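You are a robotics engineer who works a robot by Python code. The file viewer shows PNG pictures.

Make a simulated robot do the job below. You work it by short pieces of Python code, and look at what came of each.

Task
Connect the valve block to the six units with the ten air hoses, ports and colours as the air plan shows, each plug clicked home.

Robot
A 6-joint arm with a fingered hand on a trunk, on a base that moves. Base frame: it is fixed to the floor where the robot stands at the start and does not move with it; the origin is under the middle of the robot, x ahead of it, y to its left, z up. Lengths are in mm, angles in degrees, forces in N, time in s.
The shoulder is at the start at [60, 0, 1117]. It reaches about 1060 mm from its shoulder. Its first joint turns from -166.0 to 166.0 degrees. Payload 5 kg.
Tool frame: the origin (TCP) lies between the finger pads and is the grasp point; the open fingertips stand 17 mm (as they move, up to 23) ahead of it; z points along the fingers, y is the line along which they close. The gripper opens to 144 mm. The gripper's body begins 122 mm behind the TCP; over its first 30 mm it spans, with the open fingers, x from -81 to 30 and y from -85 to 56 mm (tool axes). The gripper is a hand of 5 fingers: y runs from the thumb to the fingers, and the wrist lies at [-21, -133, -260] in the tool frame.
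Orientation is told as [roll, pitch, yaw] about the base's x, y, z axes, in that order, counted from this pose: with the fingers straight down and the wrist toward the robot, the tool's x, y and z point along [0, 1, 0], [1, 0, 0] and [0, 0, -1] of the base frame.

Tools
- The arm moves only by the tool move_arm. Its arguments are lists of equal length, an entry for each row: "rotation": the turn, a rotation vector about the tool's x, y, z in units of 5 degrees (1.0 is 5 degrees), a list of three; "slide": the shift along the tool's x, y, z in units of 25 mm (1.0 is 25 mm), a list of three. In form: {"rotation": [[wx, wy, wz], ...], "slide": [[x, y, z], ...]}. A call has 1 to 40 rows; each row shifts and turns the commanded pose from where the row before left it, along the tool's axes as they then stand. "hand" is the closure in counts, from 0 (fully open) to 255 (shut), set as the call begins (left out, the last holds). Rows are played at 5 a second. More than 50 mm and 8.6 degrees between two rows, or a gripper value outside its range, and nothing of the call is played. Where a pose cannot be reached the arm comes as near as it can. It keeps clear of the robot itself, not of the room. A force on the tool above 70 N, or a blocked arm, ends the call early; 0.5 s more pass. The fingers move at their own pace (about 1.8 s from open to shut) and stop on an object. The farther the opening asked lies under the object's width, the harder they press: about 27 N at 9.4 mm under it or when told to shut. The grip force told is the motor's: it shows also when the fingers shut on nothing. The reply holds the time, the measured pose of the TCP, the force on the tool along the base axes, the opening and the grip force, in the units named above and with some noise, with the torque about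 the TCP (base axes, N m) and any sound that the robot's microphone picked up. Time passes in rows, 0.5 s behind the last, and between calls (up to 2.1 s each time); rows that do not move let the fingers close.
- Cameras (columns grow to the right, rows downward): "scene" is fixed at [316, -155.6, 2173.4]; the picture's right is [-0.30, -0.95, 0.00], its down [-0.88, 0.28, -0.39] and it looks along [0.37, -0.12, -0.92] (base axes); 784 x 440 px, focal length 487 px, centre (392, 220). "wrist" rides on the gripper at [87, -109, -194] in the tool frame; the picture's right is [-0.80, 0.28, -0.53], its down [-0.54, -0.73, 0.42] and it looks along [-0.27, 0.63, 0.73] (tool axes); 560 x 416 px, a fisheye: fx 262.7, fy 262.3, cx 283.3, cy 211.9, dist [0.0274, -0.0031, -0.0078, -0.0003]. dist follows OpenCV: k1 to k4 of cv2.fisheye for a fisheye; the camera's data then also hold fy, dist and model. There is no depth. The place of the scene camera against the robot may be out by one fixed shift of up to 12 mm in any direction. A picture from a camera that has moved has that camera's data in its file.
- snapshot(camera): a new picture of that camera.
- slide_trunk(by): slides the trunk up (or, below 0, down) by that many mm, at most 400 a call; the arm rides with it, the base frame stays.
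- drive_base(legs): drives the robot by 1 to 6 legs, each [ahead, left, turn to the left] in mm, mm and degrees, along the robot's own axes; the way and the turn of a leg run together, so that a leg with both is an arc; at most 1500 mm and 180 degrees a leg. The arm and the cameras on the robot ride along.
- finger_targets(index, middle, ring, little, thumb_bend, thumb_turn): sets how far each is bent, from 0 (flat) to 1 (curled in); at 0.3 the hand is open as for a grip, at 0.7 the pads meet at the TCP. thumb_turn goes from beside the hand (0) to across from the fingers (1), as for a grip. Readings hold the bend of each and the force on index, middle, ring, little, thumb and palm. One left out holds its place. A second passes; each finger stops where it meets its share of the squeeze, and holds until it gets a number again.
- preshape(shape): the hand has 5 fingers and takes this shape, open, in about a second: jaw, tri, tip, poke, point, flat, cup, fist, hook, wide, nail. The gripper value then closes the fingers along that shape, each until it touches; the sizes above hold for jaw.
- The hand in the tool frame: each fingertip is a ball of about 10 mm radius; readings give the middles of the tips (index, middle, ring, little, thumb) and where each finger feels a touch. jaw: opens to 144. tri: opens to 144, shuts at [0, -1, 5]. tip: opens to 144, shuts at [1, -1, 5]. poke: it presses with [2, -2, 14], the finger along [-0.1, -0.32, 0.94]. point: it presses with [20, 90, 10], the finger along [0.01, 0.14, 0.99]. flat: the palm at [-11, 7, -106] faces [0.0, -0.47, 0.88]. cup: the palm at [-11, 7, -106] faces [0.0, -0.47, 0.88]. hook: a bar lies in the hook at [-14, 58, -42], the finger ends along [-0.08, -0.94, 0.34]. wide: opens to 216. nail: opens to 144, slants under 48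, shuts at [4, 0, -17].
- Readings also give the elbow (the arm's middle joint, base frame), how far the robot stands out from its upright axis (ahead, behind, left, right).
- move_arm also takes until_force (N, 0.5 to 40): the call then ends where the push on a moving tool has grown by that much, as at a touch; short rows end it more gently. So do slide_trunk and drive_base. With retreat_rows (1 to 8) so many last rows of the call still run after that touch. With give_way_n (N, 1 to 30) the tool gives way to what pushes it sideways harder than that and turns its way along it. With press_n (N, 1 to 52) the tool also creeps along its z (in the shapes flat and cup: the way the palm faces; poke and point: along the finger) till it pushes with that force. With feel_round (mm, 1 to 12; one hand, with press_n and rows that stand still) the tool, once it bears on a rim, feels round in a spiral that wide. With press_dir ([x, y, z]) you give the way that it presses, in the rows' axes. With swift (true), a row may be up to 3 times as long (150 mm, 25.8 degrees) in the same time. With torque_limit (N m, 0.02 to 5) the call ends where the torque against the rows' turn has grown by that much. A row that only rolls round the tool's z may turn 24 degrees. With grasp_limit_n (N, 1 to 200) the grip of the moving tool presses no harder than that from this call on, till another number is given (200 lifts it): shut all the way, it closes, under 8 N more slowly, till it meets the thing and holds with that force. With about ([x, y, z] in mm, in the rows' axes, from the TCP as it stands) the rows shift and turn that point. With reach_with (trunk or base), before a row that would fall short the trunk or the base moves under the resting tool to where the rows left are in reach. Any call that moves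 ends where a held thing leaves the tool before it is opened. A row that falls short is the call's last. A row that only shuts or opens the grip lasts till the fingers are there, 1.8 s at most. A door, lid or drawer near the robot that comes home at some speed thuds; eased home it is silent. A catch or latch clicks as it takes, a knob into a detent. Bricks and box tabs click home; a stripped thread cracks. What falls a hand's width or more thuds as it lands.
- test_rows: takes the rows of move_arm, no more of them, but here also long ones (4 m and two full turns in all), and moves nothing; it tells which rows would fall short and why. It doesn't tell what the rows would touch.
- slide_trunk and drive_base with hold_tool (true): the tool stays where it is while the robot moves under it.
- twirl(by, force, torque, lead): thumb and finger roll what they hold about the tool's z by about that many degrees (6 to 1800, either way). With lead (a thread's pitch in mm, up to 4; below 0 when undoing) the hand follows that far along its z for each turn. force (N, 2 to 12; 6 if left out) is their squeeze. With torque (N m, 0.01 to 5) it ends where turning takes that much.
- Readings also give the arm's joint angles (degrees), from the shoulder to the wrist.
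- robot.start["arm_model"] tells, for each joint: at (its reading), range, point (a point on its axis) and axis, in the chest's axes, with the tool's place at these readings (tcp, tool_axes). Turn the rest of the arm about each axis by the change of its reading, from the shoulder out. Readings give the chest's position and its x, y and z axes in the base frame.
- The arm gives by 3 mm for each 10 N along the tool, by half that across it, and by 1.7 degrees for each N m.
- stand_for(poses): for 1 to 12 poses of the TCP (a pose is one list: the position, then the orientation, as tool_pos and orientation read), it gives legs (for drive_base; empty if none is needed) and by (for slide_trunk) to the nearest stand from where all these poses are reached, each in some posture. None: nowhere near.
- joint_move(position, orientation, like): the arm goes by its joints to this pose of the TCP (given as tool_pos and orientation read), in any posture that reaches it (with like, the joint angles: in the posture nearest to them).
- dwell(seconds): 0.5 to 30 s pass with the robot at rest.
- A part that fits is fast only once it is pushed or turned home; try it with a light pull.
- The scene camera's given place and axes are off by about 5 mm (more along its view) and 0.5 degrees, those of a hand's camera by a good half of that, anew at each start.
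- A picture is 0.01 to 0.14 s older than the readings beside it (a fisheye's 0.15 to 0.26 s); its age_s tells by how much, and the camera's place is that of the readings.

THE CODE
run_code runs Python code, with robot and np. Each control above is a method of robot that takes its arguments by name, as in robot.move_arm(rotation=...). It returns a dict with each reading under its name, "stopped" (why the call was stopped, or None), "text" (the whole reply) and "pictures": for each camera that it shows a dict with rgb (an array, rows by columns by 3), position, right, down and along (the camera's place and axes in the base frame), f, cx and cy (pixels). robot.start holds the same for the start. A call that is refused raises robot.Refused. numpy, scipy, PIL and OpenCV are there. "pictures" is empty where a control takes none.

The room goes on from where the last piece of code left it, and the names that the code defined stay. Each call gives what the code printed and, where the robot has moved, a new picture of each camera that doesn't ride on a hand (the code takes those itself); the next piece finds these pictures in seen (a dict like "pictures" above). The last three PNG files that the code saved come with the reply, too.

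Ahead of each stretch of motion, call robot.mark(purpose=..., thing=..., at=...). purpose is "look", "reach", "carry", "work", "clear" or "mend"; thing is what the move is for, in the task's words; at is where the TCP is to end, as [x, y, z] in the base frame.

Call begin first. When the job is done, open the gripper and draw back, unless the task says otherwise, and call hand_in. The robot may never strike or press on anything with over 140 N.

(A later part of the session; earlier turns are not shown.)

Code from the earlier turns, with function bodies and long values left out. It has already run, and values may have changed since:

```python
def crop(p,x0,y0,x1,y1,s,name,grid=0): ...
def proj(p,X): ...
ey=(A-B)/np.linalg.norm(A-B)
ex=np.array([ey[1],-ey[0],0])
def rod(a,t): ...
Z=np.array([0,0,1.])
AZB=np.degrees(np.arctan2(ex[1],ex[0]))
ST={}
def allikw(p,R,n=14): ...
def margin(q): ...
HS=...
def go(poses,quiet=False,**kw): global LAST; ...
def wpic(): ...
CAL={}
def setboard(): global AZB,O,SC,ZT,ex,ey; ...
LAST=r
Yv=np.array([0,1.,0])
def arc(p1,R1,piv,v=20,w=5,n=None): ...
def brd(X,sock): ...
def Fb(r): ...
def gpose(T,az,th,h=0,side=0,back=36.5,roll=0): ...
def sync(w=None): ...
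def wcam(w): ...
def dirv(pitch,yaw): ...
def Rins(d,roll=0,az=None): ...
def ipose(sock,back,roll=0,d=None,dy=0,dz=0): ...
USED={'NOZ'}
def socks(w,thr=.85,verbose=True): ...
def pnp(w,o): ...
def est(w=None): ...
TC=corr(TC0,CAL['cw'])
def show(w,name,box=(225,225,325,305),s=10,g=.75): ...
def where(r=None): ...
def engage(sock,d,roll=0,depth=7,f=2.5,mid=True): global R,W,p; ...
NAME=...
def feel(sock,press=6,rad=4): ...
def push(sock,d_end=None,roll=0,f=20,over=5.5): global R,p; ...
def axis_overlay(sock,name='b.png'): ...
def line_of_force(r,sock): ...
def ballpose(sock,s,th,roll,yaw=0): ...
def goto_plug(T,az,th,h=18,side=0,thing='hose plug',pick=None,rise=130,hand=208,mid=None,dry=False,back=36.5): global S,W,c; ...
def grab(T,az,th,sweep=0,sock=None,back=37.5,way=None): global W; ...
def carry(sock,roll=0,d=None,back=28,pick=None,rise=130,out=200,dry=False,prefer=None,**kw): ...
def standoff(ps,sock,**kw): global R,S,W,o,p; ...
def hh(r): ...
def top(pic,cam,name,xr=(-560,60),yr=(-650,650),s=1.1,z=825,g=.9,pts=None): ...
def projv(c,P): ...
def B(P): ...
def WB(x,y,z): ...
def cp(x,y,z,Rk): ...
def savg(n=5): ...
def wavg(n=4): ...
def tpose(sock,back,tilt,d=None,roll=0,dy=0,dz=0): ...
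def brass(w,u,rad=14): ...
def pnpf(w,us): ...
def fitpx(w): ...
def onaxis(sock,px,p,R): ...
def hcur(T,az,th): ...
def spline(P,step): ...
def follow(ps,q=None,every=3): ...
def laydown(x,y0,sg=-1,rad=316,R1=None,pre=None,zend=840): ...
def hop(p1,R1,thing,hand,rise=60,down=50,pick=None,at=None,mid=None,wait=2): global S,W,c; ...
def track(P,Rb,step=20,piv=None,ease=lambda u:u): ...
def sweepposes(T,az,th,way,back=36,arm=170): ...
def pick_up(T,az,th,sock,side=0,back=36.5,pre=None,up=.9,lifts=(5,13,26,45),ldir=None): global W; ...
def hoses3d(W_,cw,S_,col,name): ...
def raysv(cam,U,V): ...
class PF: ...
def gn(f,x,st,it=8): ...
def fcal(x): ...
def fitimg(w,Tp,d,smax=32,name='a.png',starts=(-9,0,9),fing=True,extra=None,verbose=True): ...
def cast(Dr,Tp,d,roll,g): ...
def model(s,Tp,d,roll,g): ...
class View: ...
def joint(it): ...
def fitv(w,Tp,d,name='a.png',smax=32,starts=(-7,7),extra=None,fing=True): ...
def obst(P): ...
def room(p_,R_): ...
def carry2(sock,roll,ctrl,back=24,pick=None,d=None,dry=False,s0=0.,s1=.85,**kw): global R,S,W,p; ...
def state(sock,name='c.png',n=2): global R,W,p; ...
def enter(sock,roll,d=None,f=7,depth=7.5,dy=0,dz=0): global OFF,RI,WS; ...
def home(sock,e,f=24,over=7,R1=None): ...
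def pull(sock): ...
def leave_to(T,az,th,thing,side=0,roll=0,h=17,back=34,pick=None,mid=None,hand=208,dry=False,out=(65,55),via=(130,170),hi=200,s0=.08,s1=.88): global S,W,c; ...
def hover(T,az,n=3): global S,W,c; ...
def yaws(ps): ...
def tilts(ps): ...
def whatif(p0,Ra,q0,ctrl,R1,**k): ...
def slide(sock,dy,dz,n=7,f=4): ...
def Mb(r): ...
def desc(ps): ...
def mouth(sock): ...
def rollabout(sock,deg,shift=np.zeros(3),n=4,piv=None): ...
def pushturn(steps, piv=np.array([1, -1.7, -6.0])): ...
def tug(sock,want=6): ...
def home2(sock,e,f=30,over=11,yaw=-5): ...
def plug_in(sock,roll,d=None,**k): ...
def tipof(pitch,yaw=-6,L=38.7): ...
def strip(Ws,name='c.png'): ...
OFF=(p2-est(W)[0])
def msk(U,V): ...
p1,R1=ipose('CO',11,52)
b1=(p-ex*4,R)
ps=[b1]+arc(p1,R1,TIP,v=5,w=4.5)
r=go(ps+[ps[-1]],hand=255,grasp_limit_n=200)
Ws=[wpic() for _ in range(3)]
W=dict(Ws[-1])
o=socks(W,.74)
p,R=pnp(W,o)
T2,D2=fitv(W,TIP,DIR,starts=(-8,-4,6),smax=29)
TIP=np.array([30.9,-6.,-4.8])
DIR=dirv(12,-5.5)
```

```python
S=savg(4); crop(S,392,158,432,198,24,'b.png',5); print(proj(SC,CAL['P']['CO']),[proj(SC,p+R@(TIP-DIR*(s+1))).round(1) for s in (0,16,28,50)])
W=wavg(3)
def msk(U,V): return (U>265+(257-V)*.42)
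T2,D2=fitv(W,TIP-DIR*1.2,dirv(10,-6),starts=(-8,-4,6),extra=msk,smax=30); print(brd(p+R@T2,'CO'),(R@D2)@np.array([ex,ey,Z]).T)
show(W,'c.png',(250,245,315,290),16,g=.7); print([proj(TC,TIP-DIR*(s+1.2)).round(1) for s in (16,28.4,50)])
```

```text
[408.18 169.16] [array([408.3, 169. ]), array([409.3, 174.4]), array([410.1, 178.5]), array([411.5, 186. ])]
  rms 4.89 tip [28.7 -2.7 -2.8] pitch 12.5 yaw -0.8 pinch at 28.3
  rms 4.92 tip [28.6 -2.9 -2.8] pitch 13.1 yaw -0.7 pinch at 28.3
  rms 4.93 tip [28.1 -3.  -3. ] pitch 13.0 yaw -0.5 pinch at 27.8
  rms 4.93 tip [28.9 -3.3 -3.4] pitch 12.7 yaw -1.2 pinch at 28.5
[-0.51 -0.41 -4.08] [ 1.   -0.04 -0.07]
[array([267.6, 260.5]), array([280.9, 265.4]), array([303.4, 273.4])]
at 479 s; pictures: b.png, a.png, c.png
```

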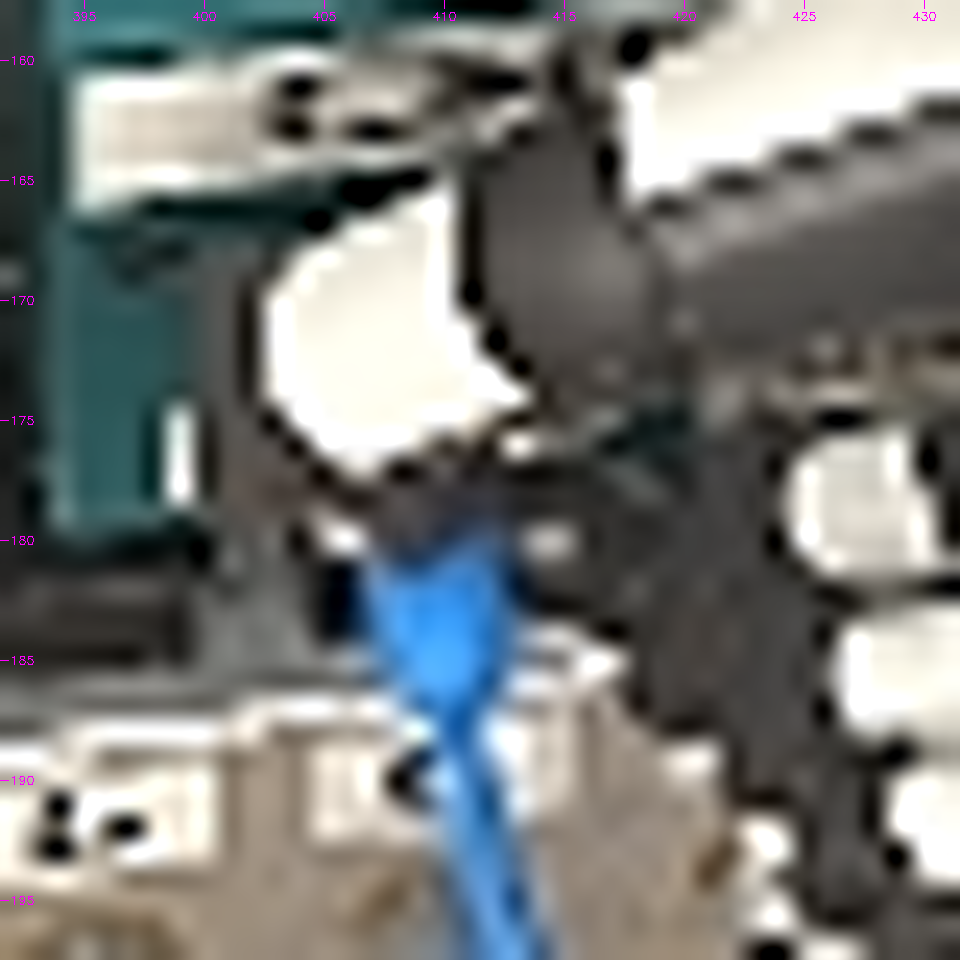

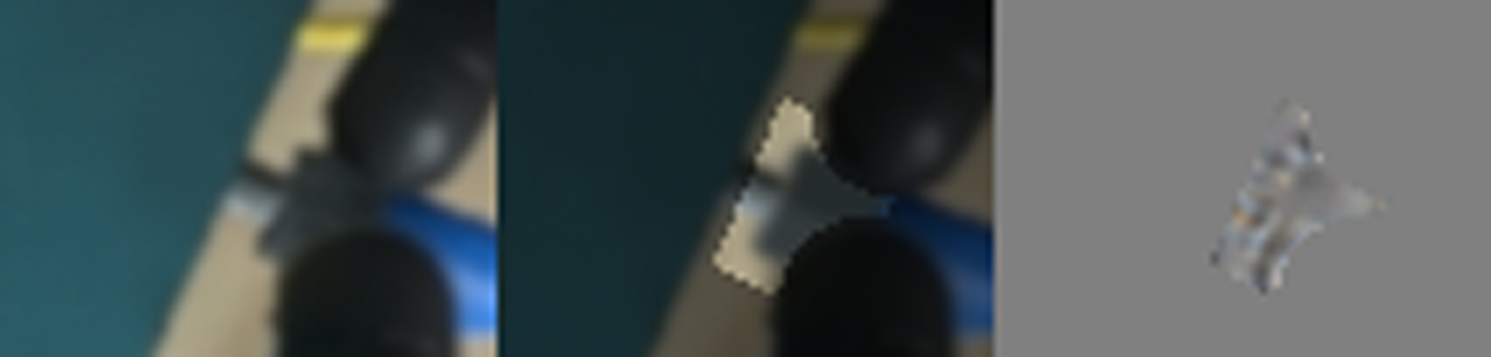

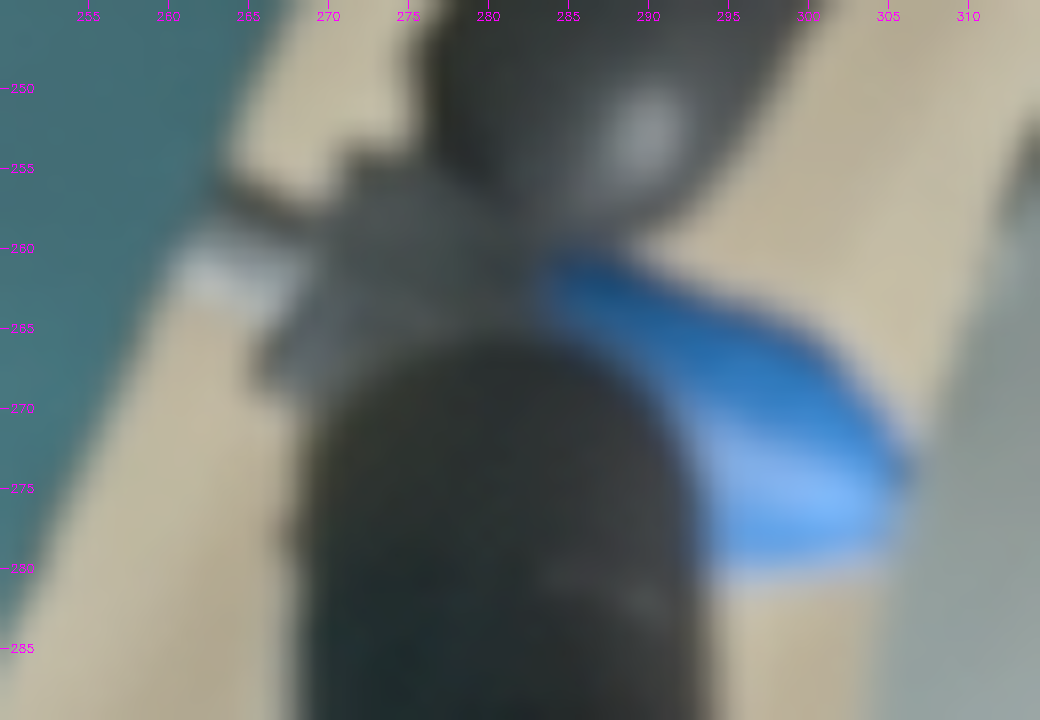

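```python
TIP=np.array([29,-3.3,-2.9]); DIR=dirv(12.5,-1.5); WS=W
e=slide('CO',-1.5,4.2,n=8,f=5); print(mouth('CO'),LAST['finger forces'],LAST.get('touch'))
```

```text
tip [ 1.08 -1.09  0.65] F [-6.  -0.1 -1.3] grip 3.8 26.5 [[4.9, 12.1, -15.2], [1.9, -15.7, -17.3]] heard None shift [1.  0.1]
[  5. -20.  46.] [28.0, 0.1, 0.0, 0.1, 27.0, 0.1] [[2.9, 6.1, -8.0], None, None, None, [3.1, -9.2, -9.6]]
at 483 s; pictures: scene, c.png
```

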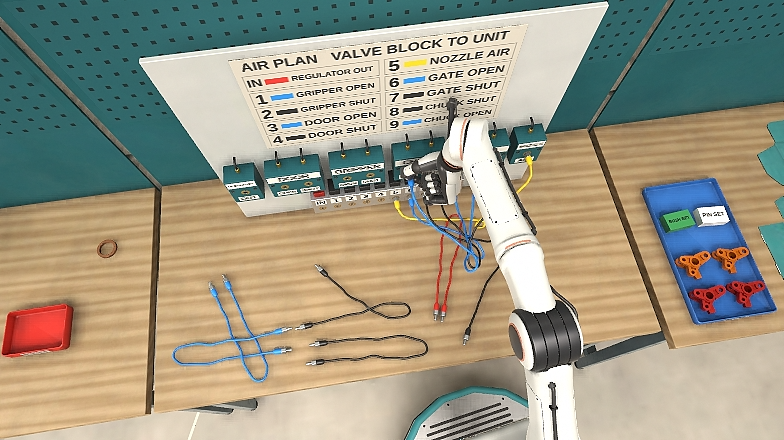

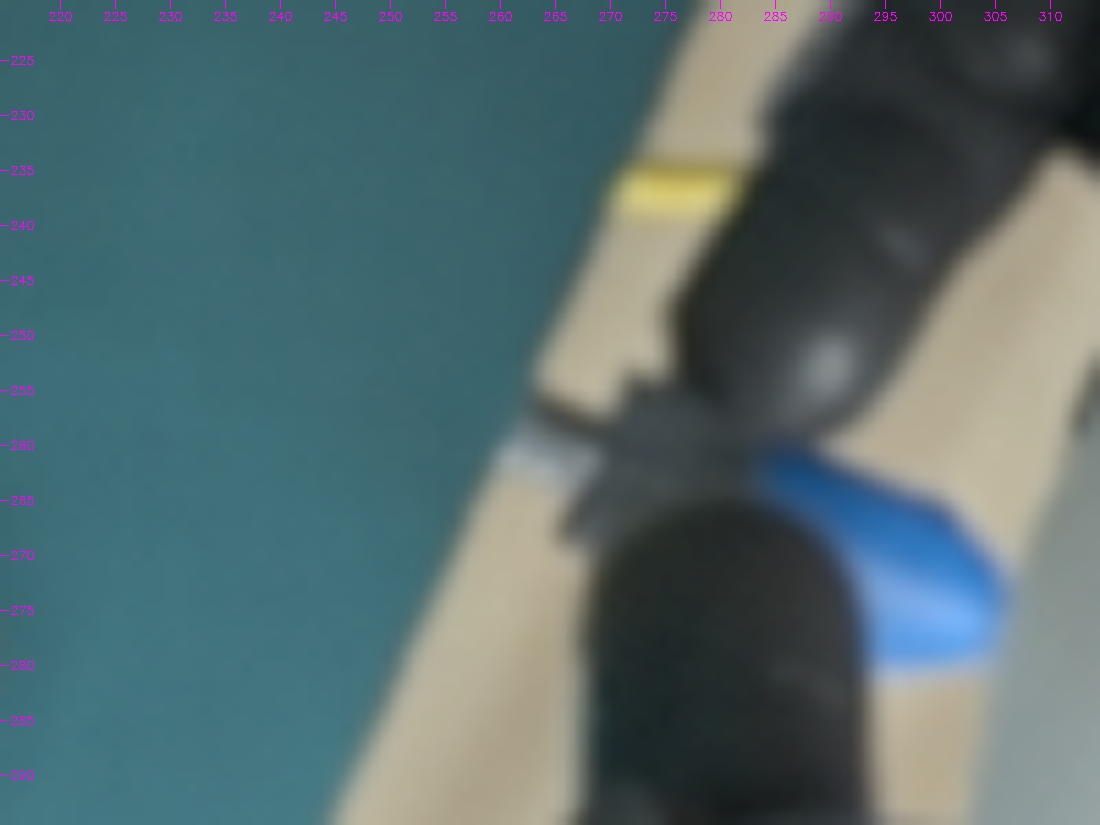

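```python
dn=(ST['R'].T@ex).round(4).tolist()
r=go([(ST['p'],ST['R'])]*2,press_n=10,press_dir=dn,feel_round=5,quiet=True); print(r['stopped']); print([l for l in r['text'].split('\n') if 'feel' in l or 'touch' in l or 'felt' in l])
e=state('CO'); print(mouth('CO'),LAST['finger forces'],LAST.get('touch'))
```

```text
stopped in row 2: it sank and bears again, or is held from two sides; the commanded pose is now the measured one
['touch: [[0.8, 5.8, -8.5], -, -, -, [4.2, -8.8, -10.5]]', 'the tool went since the first touch: [10.6, -2.2, 0.9]']
tip [11.35 -1.56  3.07] F [-4.6 -0.7 -0. ] grip 3.8 27.0 [[4.9, 12.1, -15.2], [1.9, -15.7, -17.3]] heard None shift [1.  0.1]
[  15. -101.   55.] [27.1, 0.0, 0.0, 0.0, 26.8, 0.0] [[0.8, 5.8, -8.5], None, None, None, [4.2, -8.8, -10.5]]
at 488 s; pictures: scene, c.png
```

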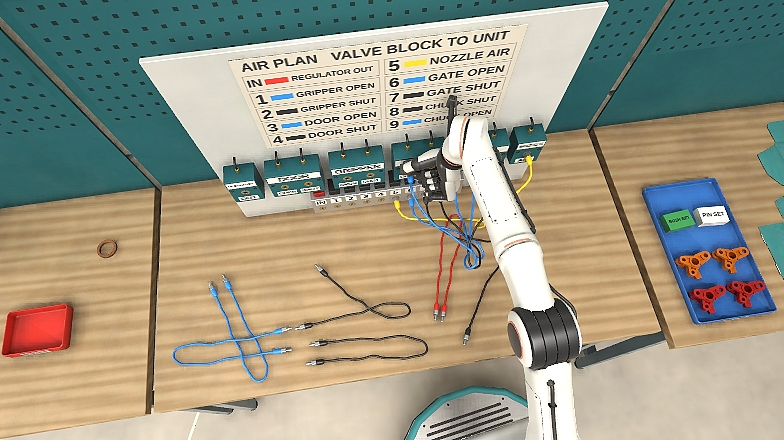

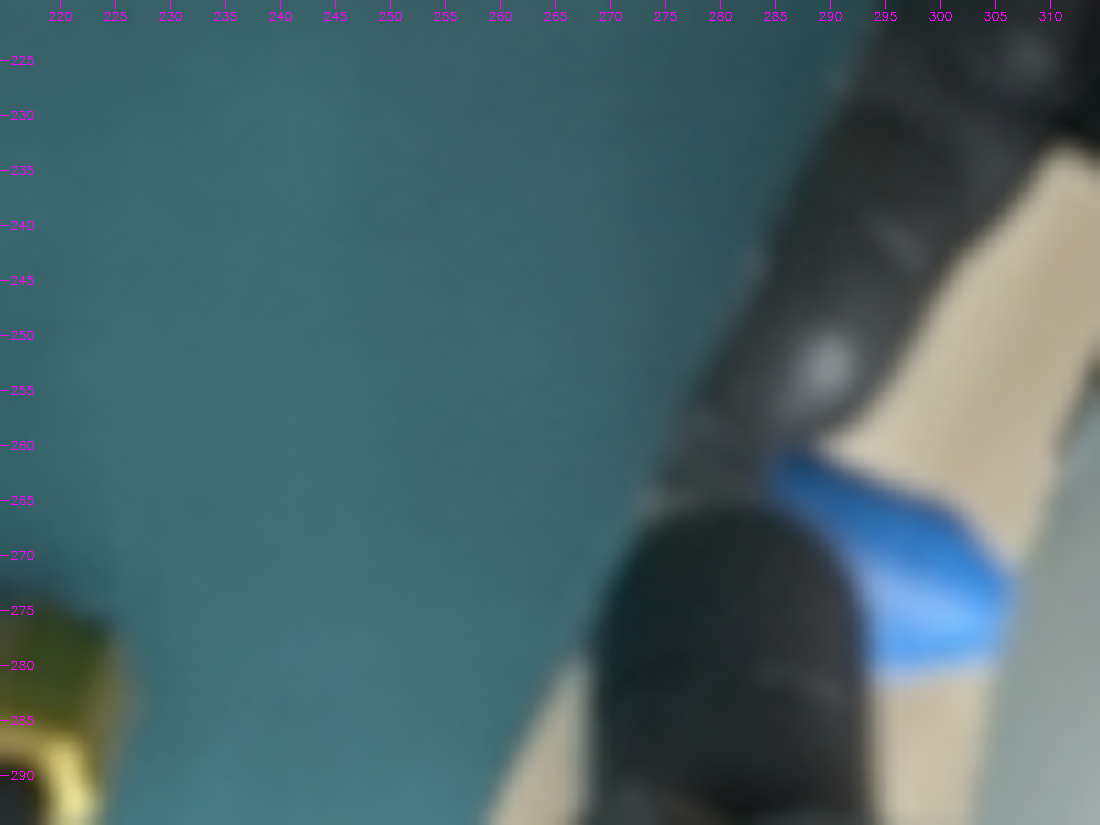

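```python
def pushtool(steps,piv):
    # steps: (forward, more pitch, more yaw) with the turn about the pinch, in the hand's own axes
    p0=ST['p'].copy(); R0=ST['R']; P=p0+R0@piv; d=R0.T@ex; n_=np.cross(d,Yv); n_/=np.linalg.norm(n_); out=[]
    for s,pi_,ya in steps:
        Rk=R0@rod(Yv,np.radians(pi_))@rod(n_,np.radians(-ya)); out.append((P+ex*s-Rk@piv,Rk))
    return out
piv=TIP-DIR*28.5
ps=pushtool([(0,3,0),(.5,6,0),(2,8,-1),(4.5,8.5,-2),(7,8.5,-3.5),(9.5,8.5,-5),(12,8.5,-5),(14,8.5,-5)],piv)
d=ps[-1][1].T@ex; print(np.degrees([np.arctan2(d[2],d[0]),np.arcsin(d[1])]),room(ps[-1][0]-ex*4,ps[-1][1]))
go(ps,until_force=28,quiet=True); print(LAST['stopped'] and LAST['stopped'][:18]); sn='snap' in str(LAST.get('heard',''))
e=state('CO'); print(mouth('CO'),LAST['finger forces'],LAST.get('touch')); crop(W,0,0,560,416,2,'b.png')
if sn: pull('CO')
```

```text
[21.94 -9.15] [13. 94. 83. 54. 16. 60. 11. 78. 67. 25. 13.  7.  1.]
None
tip [20.14 -5.87  2.95] F [-14.9   1.2  -1.2] grip 4.4 27.1 [[4.2, 13.0, -15.1], [-2.1, -14.6, -17.6]] heard snap shift [ 0.9 -1.3]
[-27. -35.  73.] [34.0, 0.0, 0.1, 0.1, 29.3, 0.0] [[0.7, 6.1, -8.1], None, None, None, [3.4, -9.3, -8.6]]
pull 10.3
at 490 s; pictures: scene, c.png, b.png
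```

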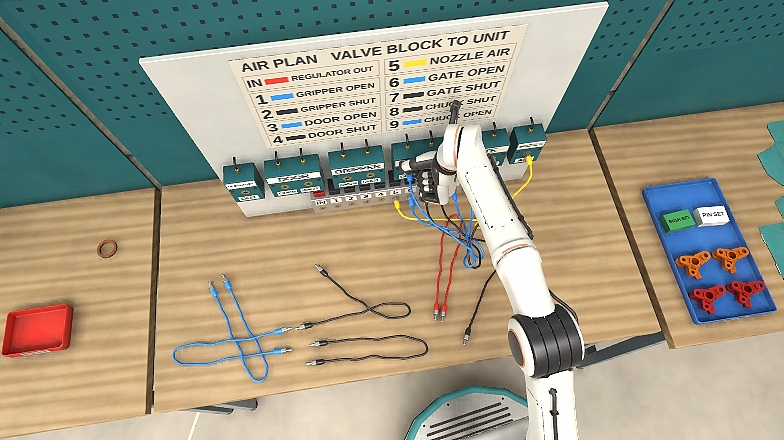

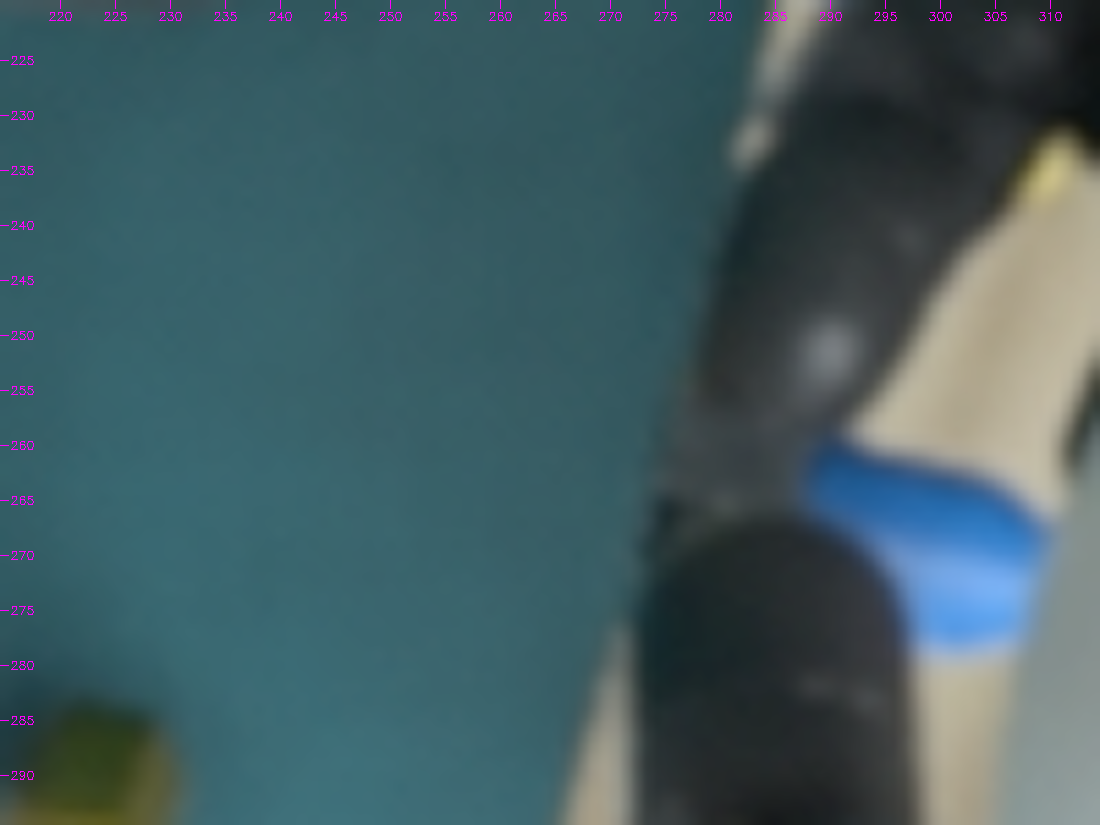

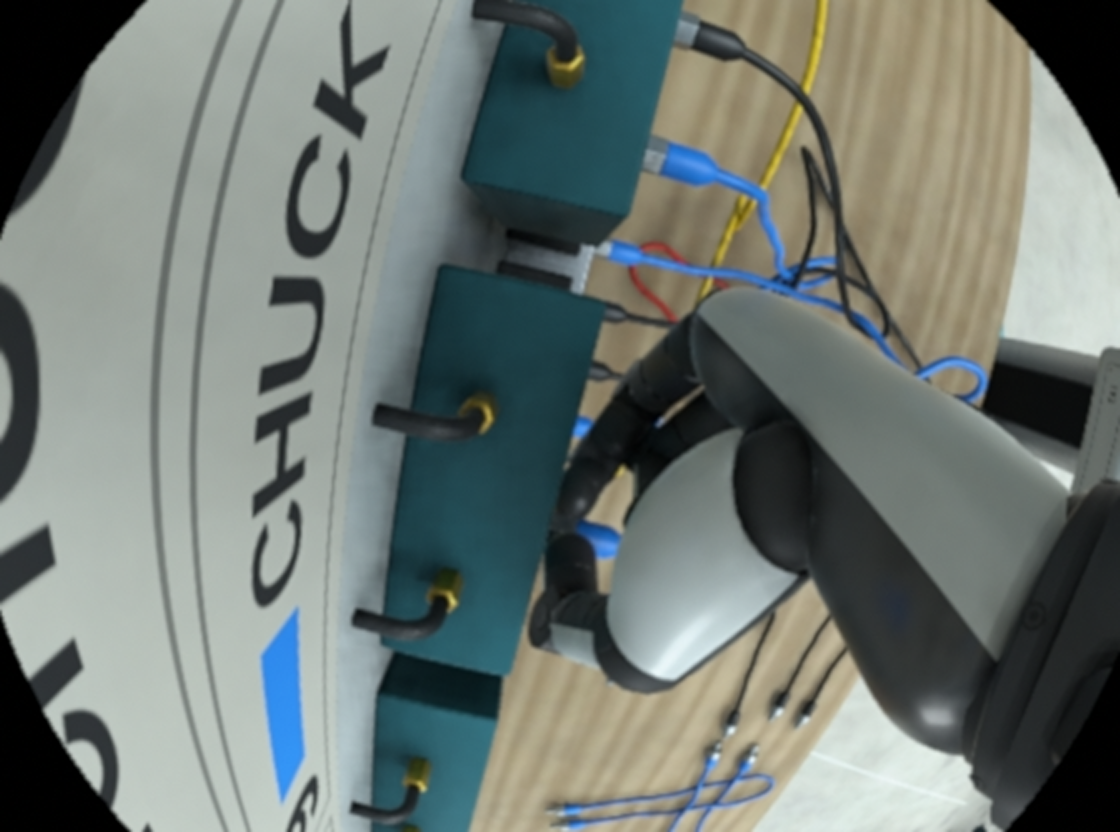

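```python
W=wavg(2); S=savg(4); c=wcam(W); print(USED,Fb(LAST))
top(S,SC,'a.png',(-490,30),(-620,140),1.7,z=828)
top(S,SC,'c.png',(-450,-340),(-230,-120),8,z=829)
```

```text
{'L9', 'L7', 'L6', 'L8', 'GaS', 'L5', 'CO', 'NOZ', 'GaO'} [10.3  1.2 -2.4]
at 490 s; pictures: a.png, c.png
```

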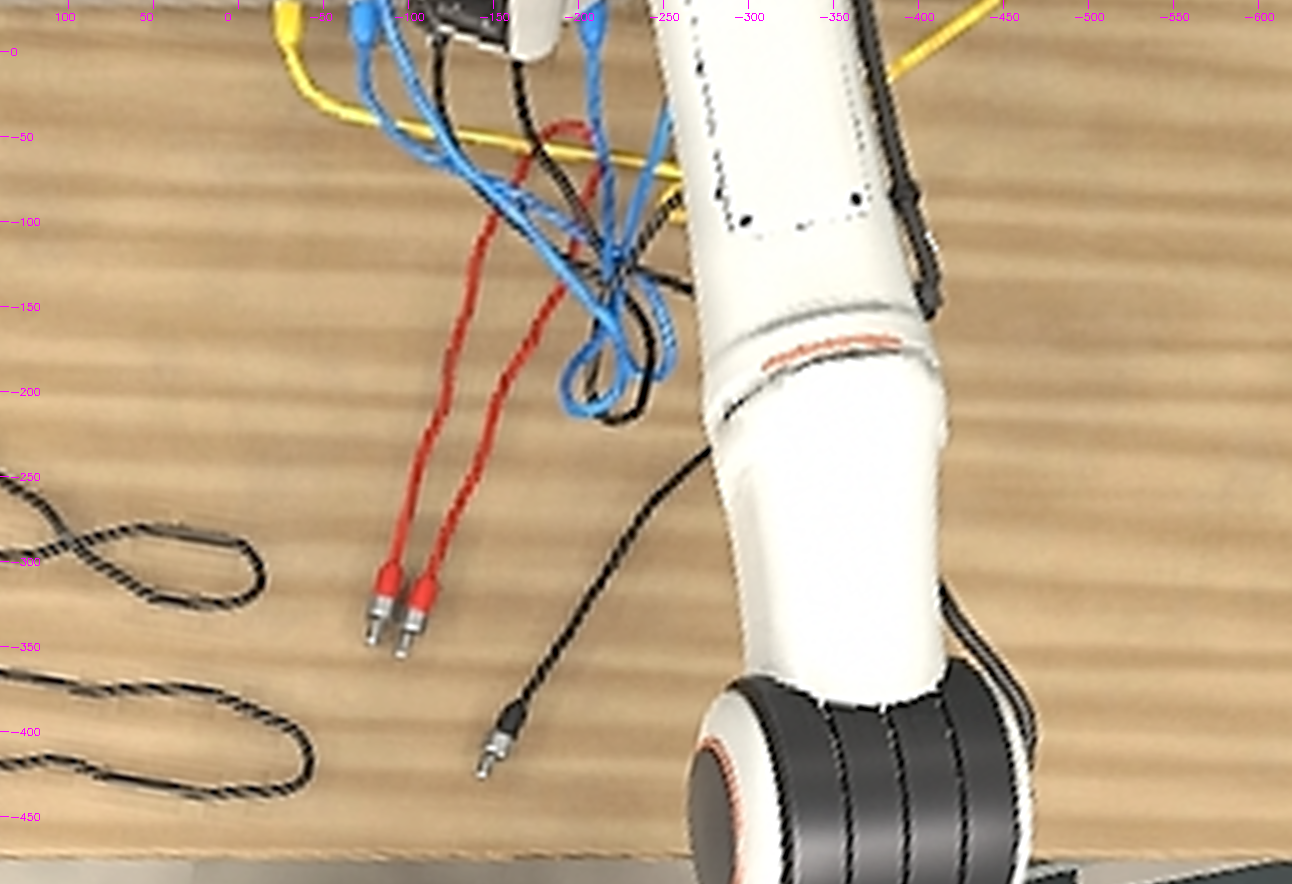

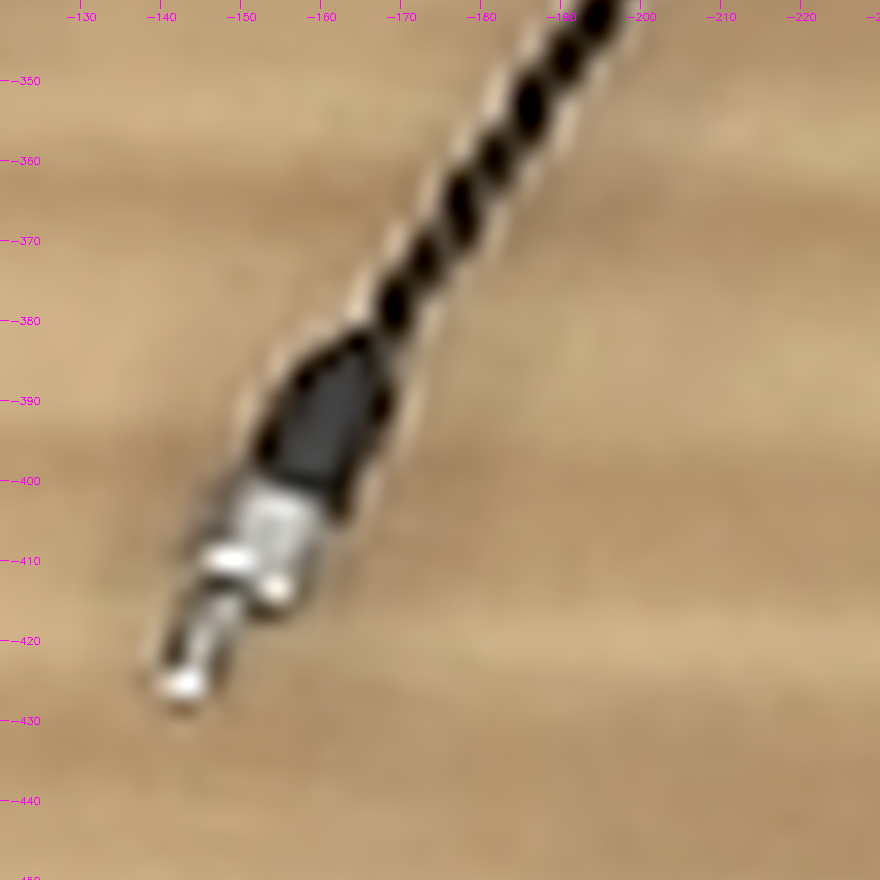

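```python
ST['p'],ST['R']=est(W)[0]+OFF-ex*2.,est(W)[1]
T=WB(-426,-142.3,829); az=AZB+150.7
qs=allikw(*gpose(T,az,28),20); print([(q.round().tolist(),round(margin(q))) for q in qs],room(*gpose(T,az,28)))
leave_to(T,az,28,'black hose plug',h=14,back=35,dry=True,out=(25,70),via=(30,220),hi=150,s0=.12)
TIP=np.array([39.5,-2,0.]); DIR=dirv(14,1)
print([(q.round().tolist(),round(margin(q))) for q in allikw(*ipose('CS',-22,22),20)],room(*ipose('CS',-22,22)))
p0,R0=gpose(T,az,28,45); p1,R1=ipose('CS',24,22)
def yaws(ps): return [round(np.degrees(np.arctan2(R_[:,0]@ey,R_[:,0]@ex))) for p_,R_ in ps]
for q in qs:
    if margin(q)>1: whatif(p0,R0,q,[p0+Z*80,WB(-330,-150,1030),p1-ex*90,p1],R1,s1=.85)
```

```text
[([26.0, 34.0, 121.0, 33.0, 68.0, -129.0], 26), ([26.0, 34.0, 121.0, -110.0, -68.0, 89.0], 26)] [189. 160. 114.  77.  66.  43.  53.  24.   5.  11.  55.  21.  17.]
  end [  26.   31.  122.   32.   69. -128.] rows 26 clear (5, 0, 12) margin 25 turn 164 of 159 max tilt 53
  end [  26.   31.  122. -110.  -69.   90.] rows 28 clear (5, 0, 12) margin -4 turn 179 of 159 max tilt 52
   [[-24, -52, 1070], [-110, -62, 1075], [-174, -74, 1064], [-228, -88, 1046], [-275, -103, 1022], [-316, -119, 994], [-351, -135, 959], [-379, -149, 915], [-396, -158, 846]]
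[([-3.0, 39.0, 60.0, -43.0, 86.0, 86.0], 58), ([-3.0, 39.0, 60.0, -173.0, -86.0, -44.0], -9)] [14. 97. 86. 62. 29. 65.  5. 61. 61. 27. 21.  4. 13.]
  end [ -3.  30.  74. -42.  80.  91.] rows 26 clear (36, 198, 11) margin 25 turn 160 of 148 max tilt 46
     -> [ -3.  30.  74. -42.  80.  91.] [149, 129, 105, 84, 64, 44, 24, 5, -4] [28, 36, 43, 45, 43, 37, 29, 25, 26]
  end [ -3.  30.  74. -42.  80.  91.] rows 25 clear (36, 198, 11) margin -6 turn 156 of 148 max tilt 27
at 490 s; pictures: none, as the robot has not moved
```

```python
leave_to(T,az,28,'black hose plug',h=14,back=35,out=(30,75),via=(50,230),hi=150,s0=.12,pick=lambda q:q[4]>0)
```

```text
end [  26.   31.  122.   32.   69. -128.] rows 27 clear (5, 0, 12) margin 25 turn 163 of 159 max tilt 53
   [[-23, -52, 1070], [-109, -62, 1081], [-173, -74, 1073], [-226, -87, 1057], [-271, -101, 1034], [-311, -116, 1006], [-345, -131, 973], [-373, -145, 931], [-393, -157, 873]]
  test: every row is in reach
t 498.6 stop None p [494.1, -417.0, 832.2] F [0.1, 0.2, 0.4] w 27.5 0.1 q [26, 32, 121, 32, 70, -127] tr 1117.0 {"joints allow a turn about the tool's z of": [60.0, -50.0]}
   meas-cmd [-2.41  0.67  1.29] [ 0.13  0.66 -0.11]
at 499 s; pictures: scene, a.png, b.png, c.png
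```

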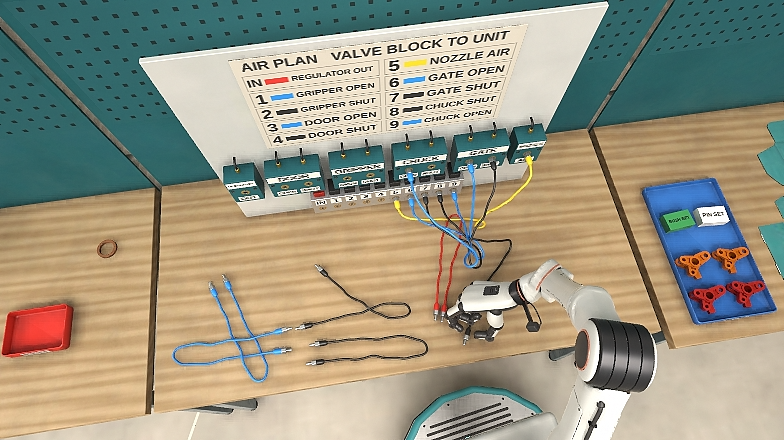

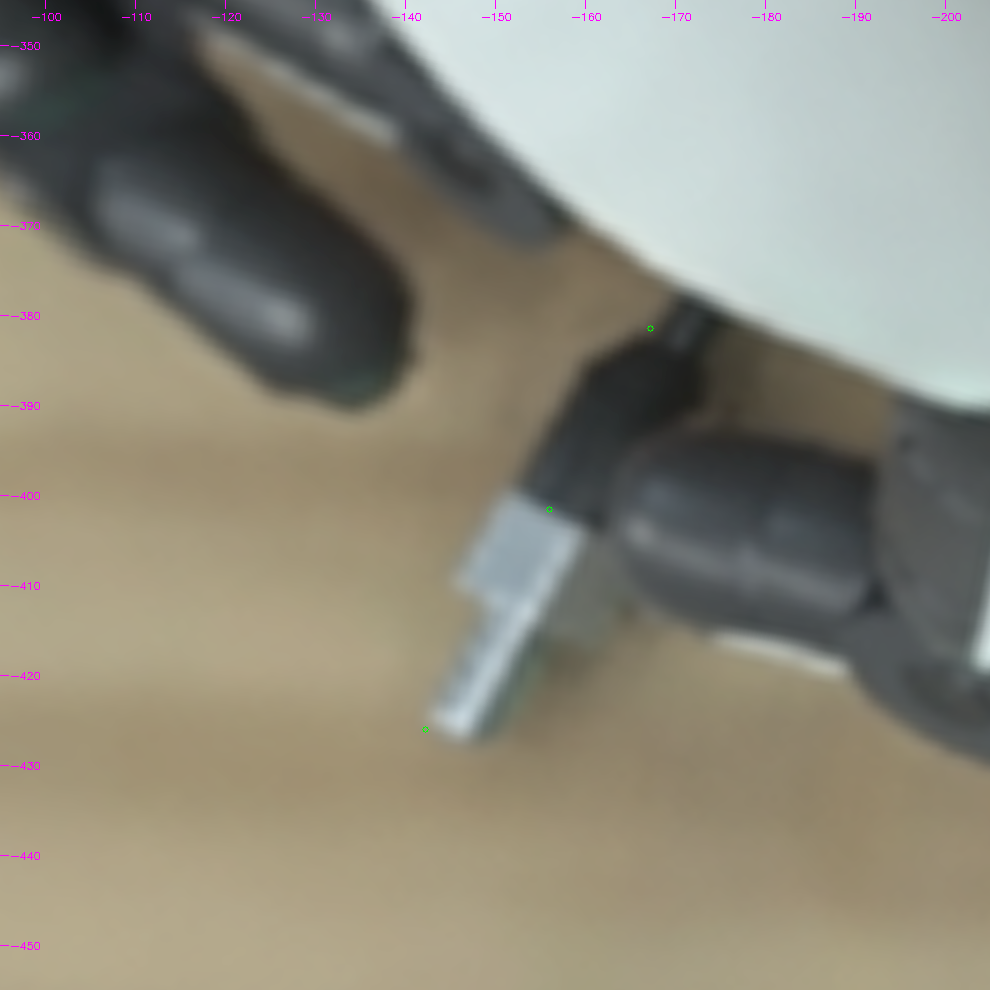

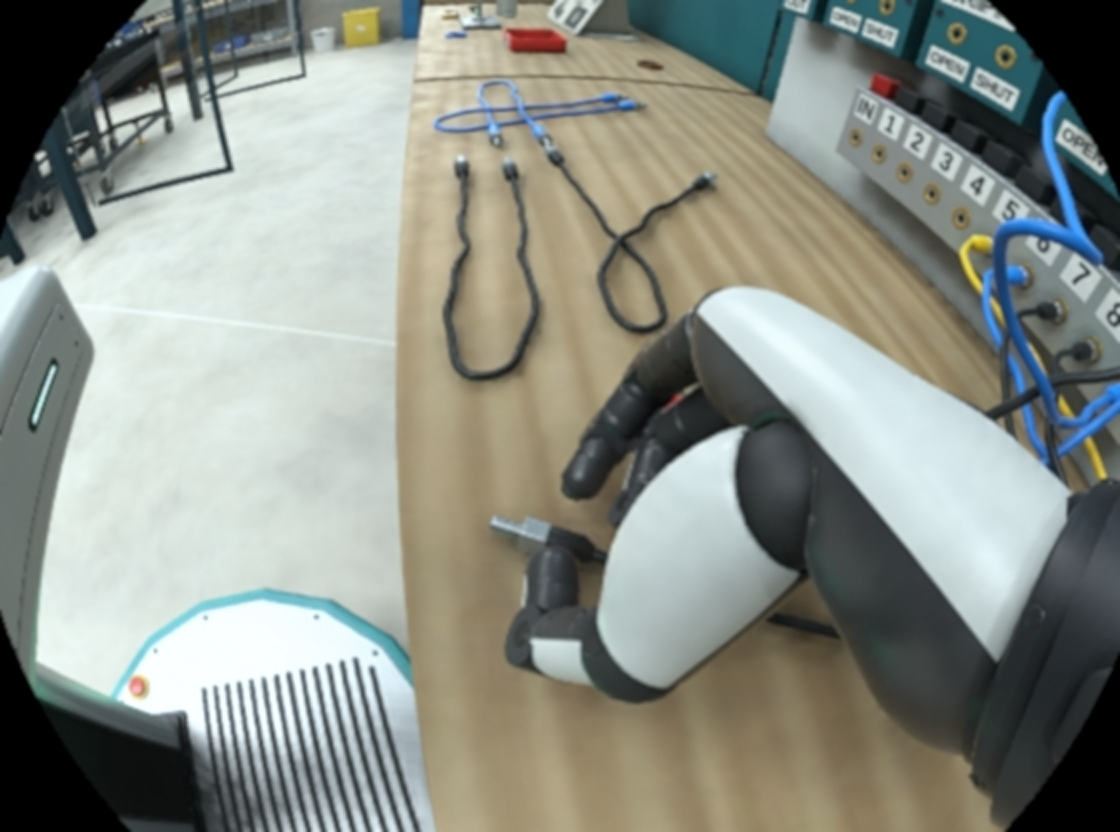

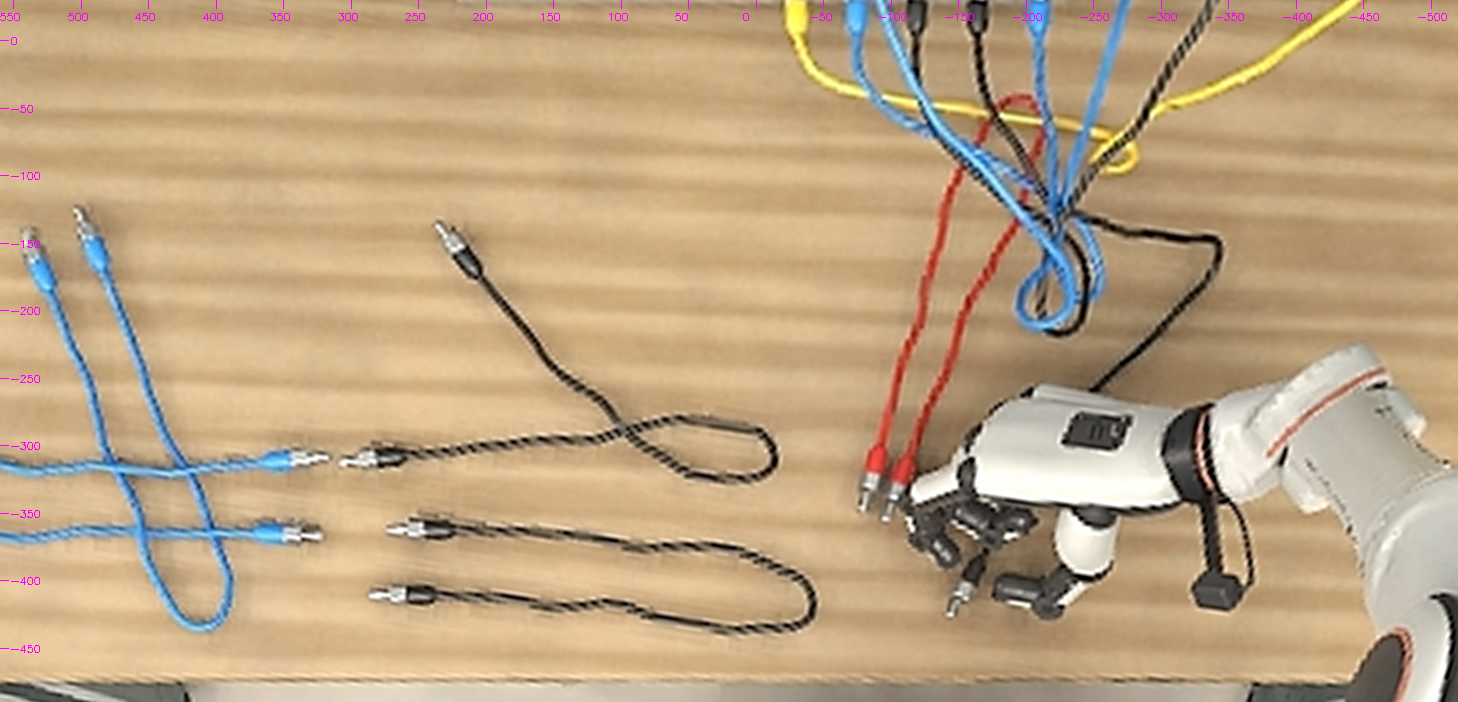

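```python
def pick_up(T,az,th,sock,side=0,back=35,pre=None,up=1.5,lifts=(5,13,26,45),ldir=None):
    global W,TIP,DIR
    ps=(pre or [])+[gpose(T,az,th,h,side,back) for h in (2.2,.9,-.4,-1.7,-3)]
    r=go(ps,until_force=2.0,quiet=True); h=hcur(T,az,th); print('touch h',h.round(1),r['force'],r.get('touch'),bool(r['stopped']))
    if abs(h+.4)>2.3: W=wpic(); show(W,'a.png'); crop(W,0,0,560,416,2,'b.png'); print('NOT SHUT'); return False
    u=up+(0 if r['stopped'] else 1.)
    r=go([(ST['p']+Z*u,ST['R'])]*3,hand=255,grasp_limit_n=200,quiet=True); ft=np.array(r['fingertips']); tc=r.get('touch'); print('shut',r['grip_width'],r['gripper_force'],ft[[0,4]].tolist(),tc)
    W=wpic(); show(W,'b.png'); sync(W)
    if r['grip_width']<2 or r['gripper_force']<9 or abs(ft[0,0]-ft[4,0])>6 or not(tc and tc[0] and tc[4]): print('DOUBTFUL GRIP'); return False
    if (tc[0][2]+tc[4][2])/2<-14.3: print('PAD GRIP'); return False
    robot.mark(purpose='carry',thing='hose plug to '+NAME[sock],at=(CAL['P'][sock]-20*ex).round().tolist())
    p0=ST['p'].copy(); R_=ST['R']; d=Z if ldir is None else Z+ldir
    r=go([(p0+d*h,R_) for h in lifts]); print(np.array(r['fingertips'])[[0,4]].tolist(),r['finger forces'])
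    W=wavg(1); sync(W); show(W,'c.png',(230,230,320,295),12)
    TIP,DIR=fitv(W,np.array([39,-2,1.]),dirv(17,0),starts=(-6,6)); print(TIP,DIR); return not LAST['stopped']
T=WB(-426.8,-146,829); az=AZB+152
pre=[gpose(T,az,28,h,s,35) for h,s in ((12.5,1.),(9,0),(5,0))]
print(pick_up(T,az,28,'CS',side=0,back=35,pre=pre))
```

```text
touch h -2.2 [0.4, -0.2, 0.7] [[-2.5, 16.4, -7.2], None, None, None, None] True
shut 7.6 12.1 [[5.2, 12.7, -13.7], [3.1, -18.2, -17.1]] [[2.8, 5.5, -11.1], None, None, None, [1.9, -9.5, -13.1]]
t 503.9 stop None p [496.1, -420.2, 862.3] F [-0.5, 0.2, -0.1] w 5.6 11.7 q [26, 27, 121, 28, 73, -126] tr 1117.0 {'touch': [[4.9, 4.8, -9.6], None, None, None, [7.2, -9.8, -10.4]], "joints allow a turn about the tool's z of": [60.0, -50.0]}
   meas-cmd [ 1.27 -0.14 -0.99] [-0.09  0.1   0.05]
[[6.7, 12.0, -14.7], [3.0, -17.7, -18.0]] [10.3, 0.0, 0.1, 0.1, 10.0, 0.0]
  rms 4.17 tip [39.3 -4.   0.2] pitch 14.9 yaw -2.5 pinch at 37.6
  rms 4.18 tip [39.5 -4.1 -0.1] pitch 14.6 yaw -2.6 pinch at 37.6
  rms 4.18 tip [39.9 -4.6 -0.9] pitch 11.6 yaw -4.1 pinch at 37.4
[39.54 -4.19 -0.22] [ 0.97 -0.05  0.24]
True
at 504 s; pictures: scene, b.png, c.png, a.png
```

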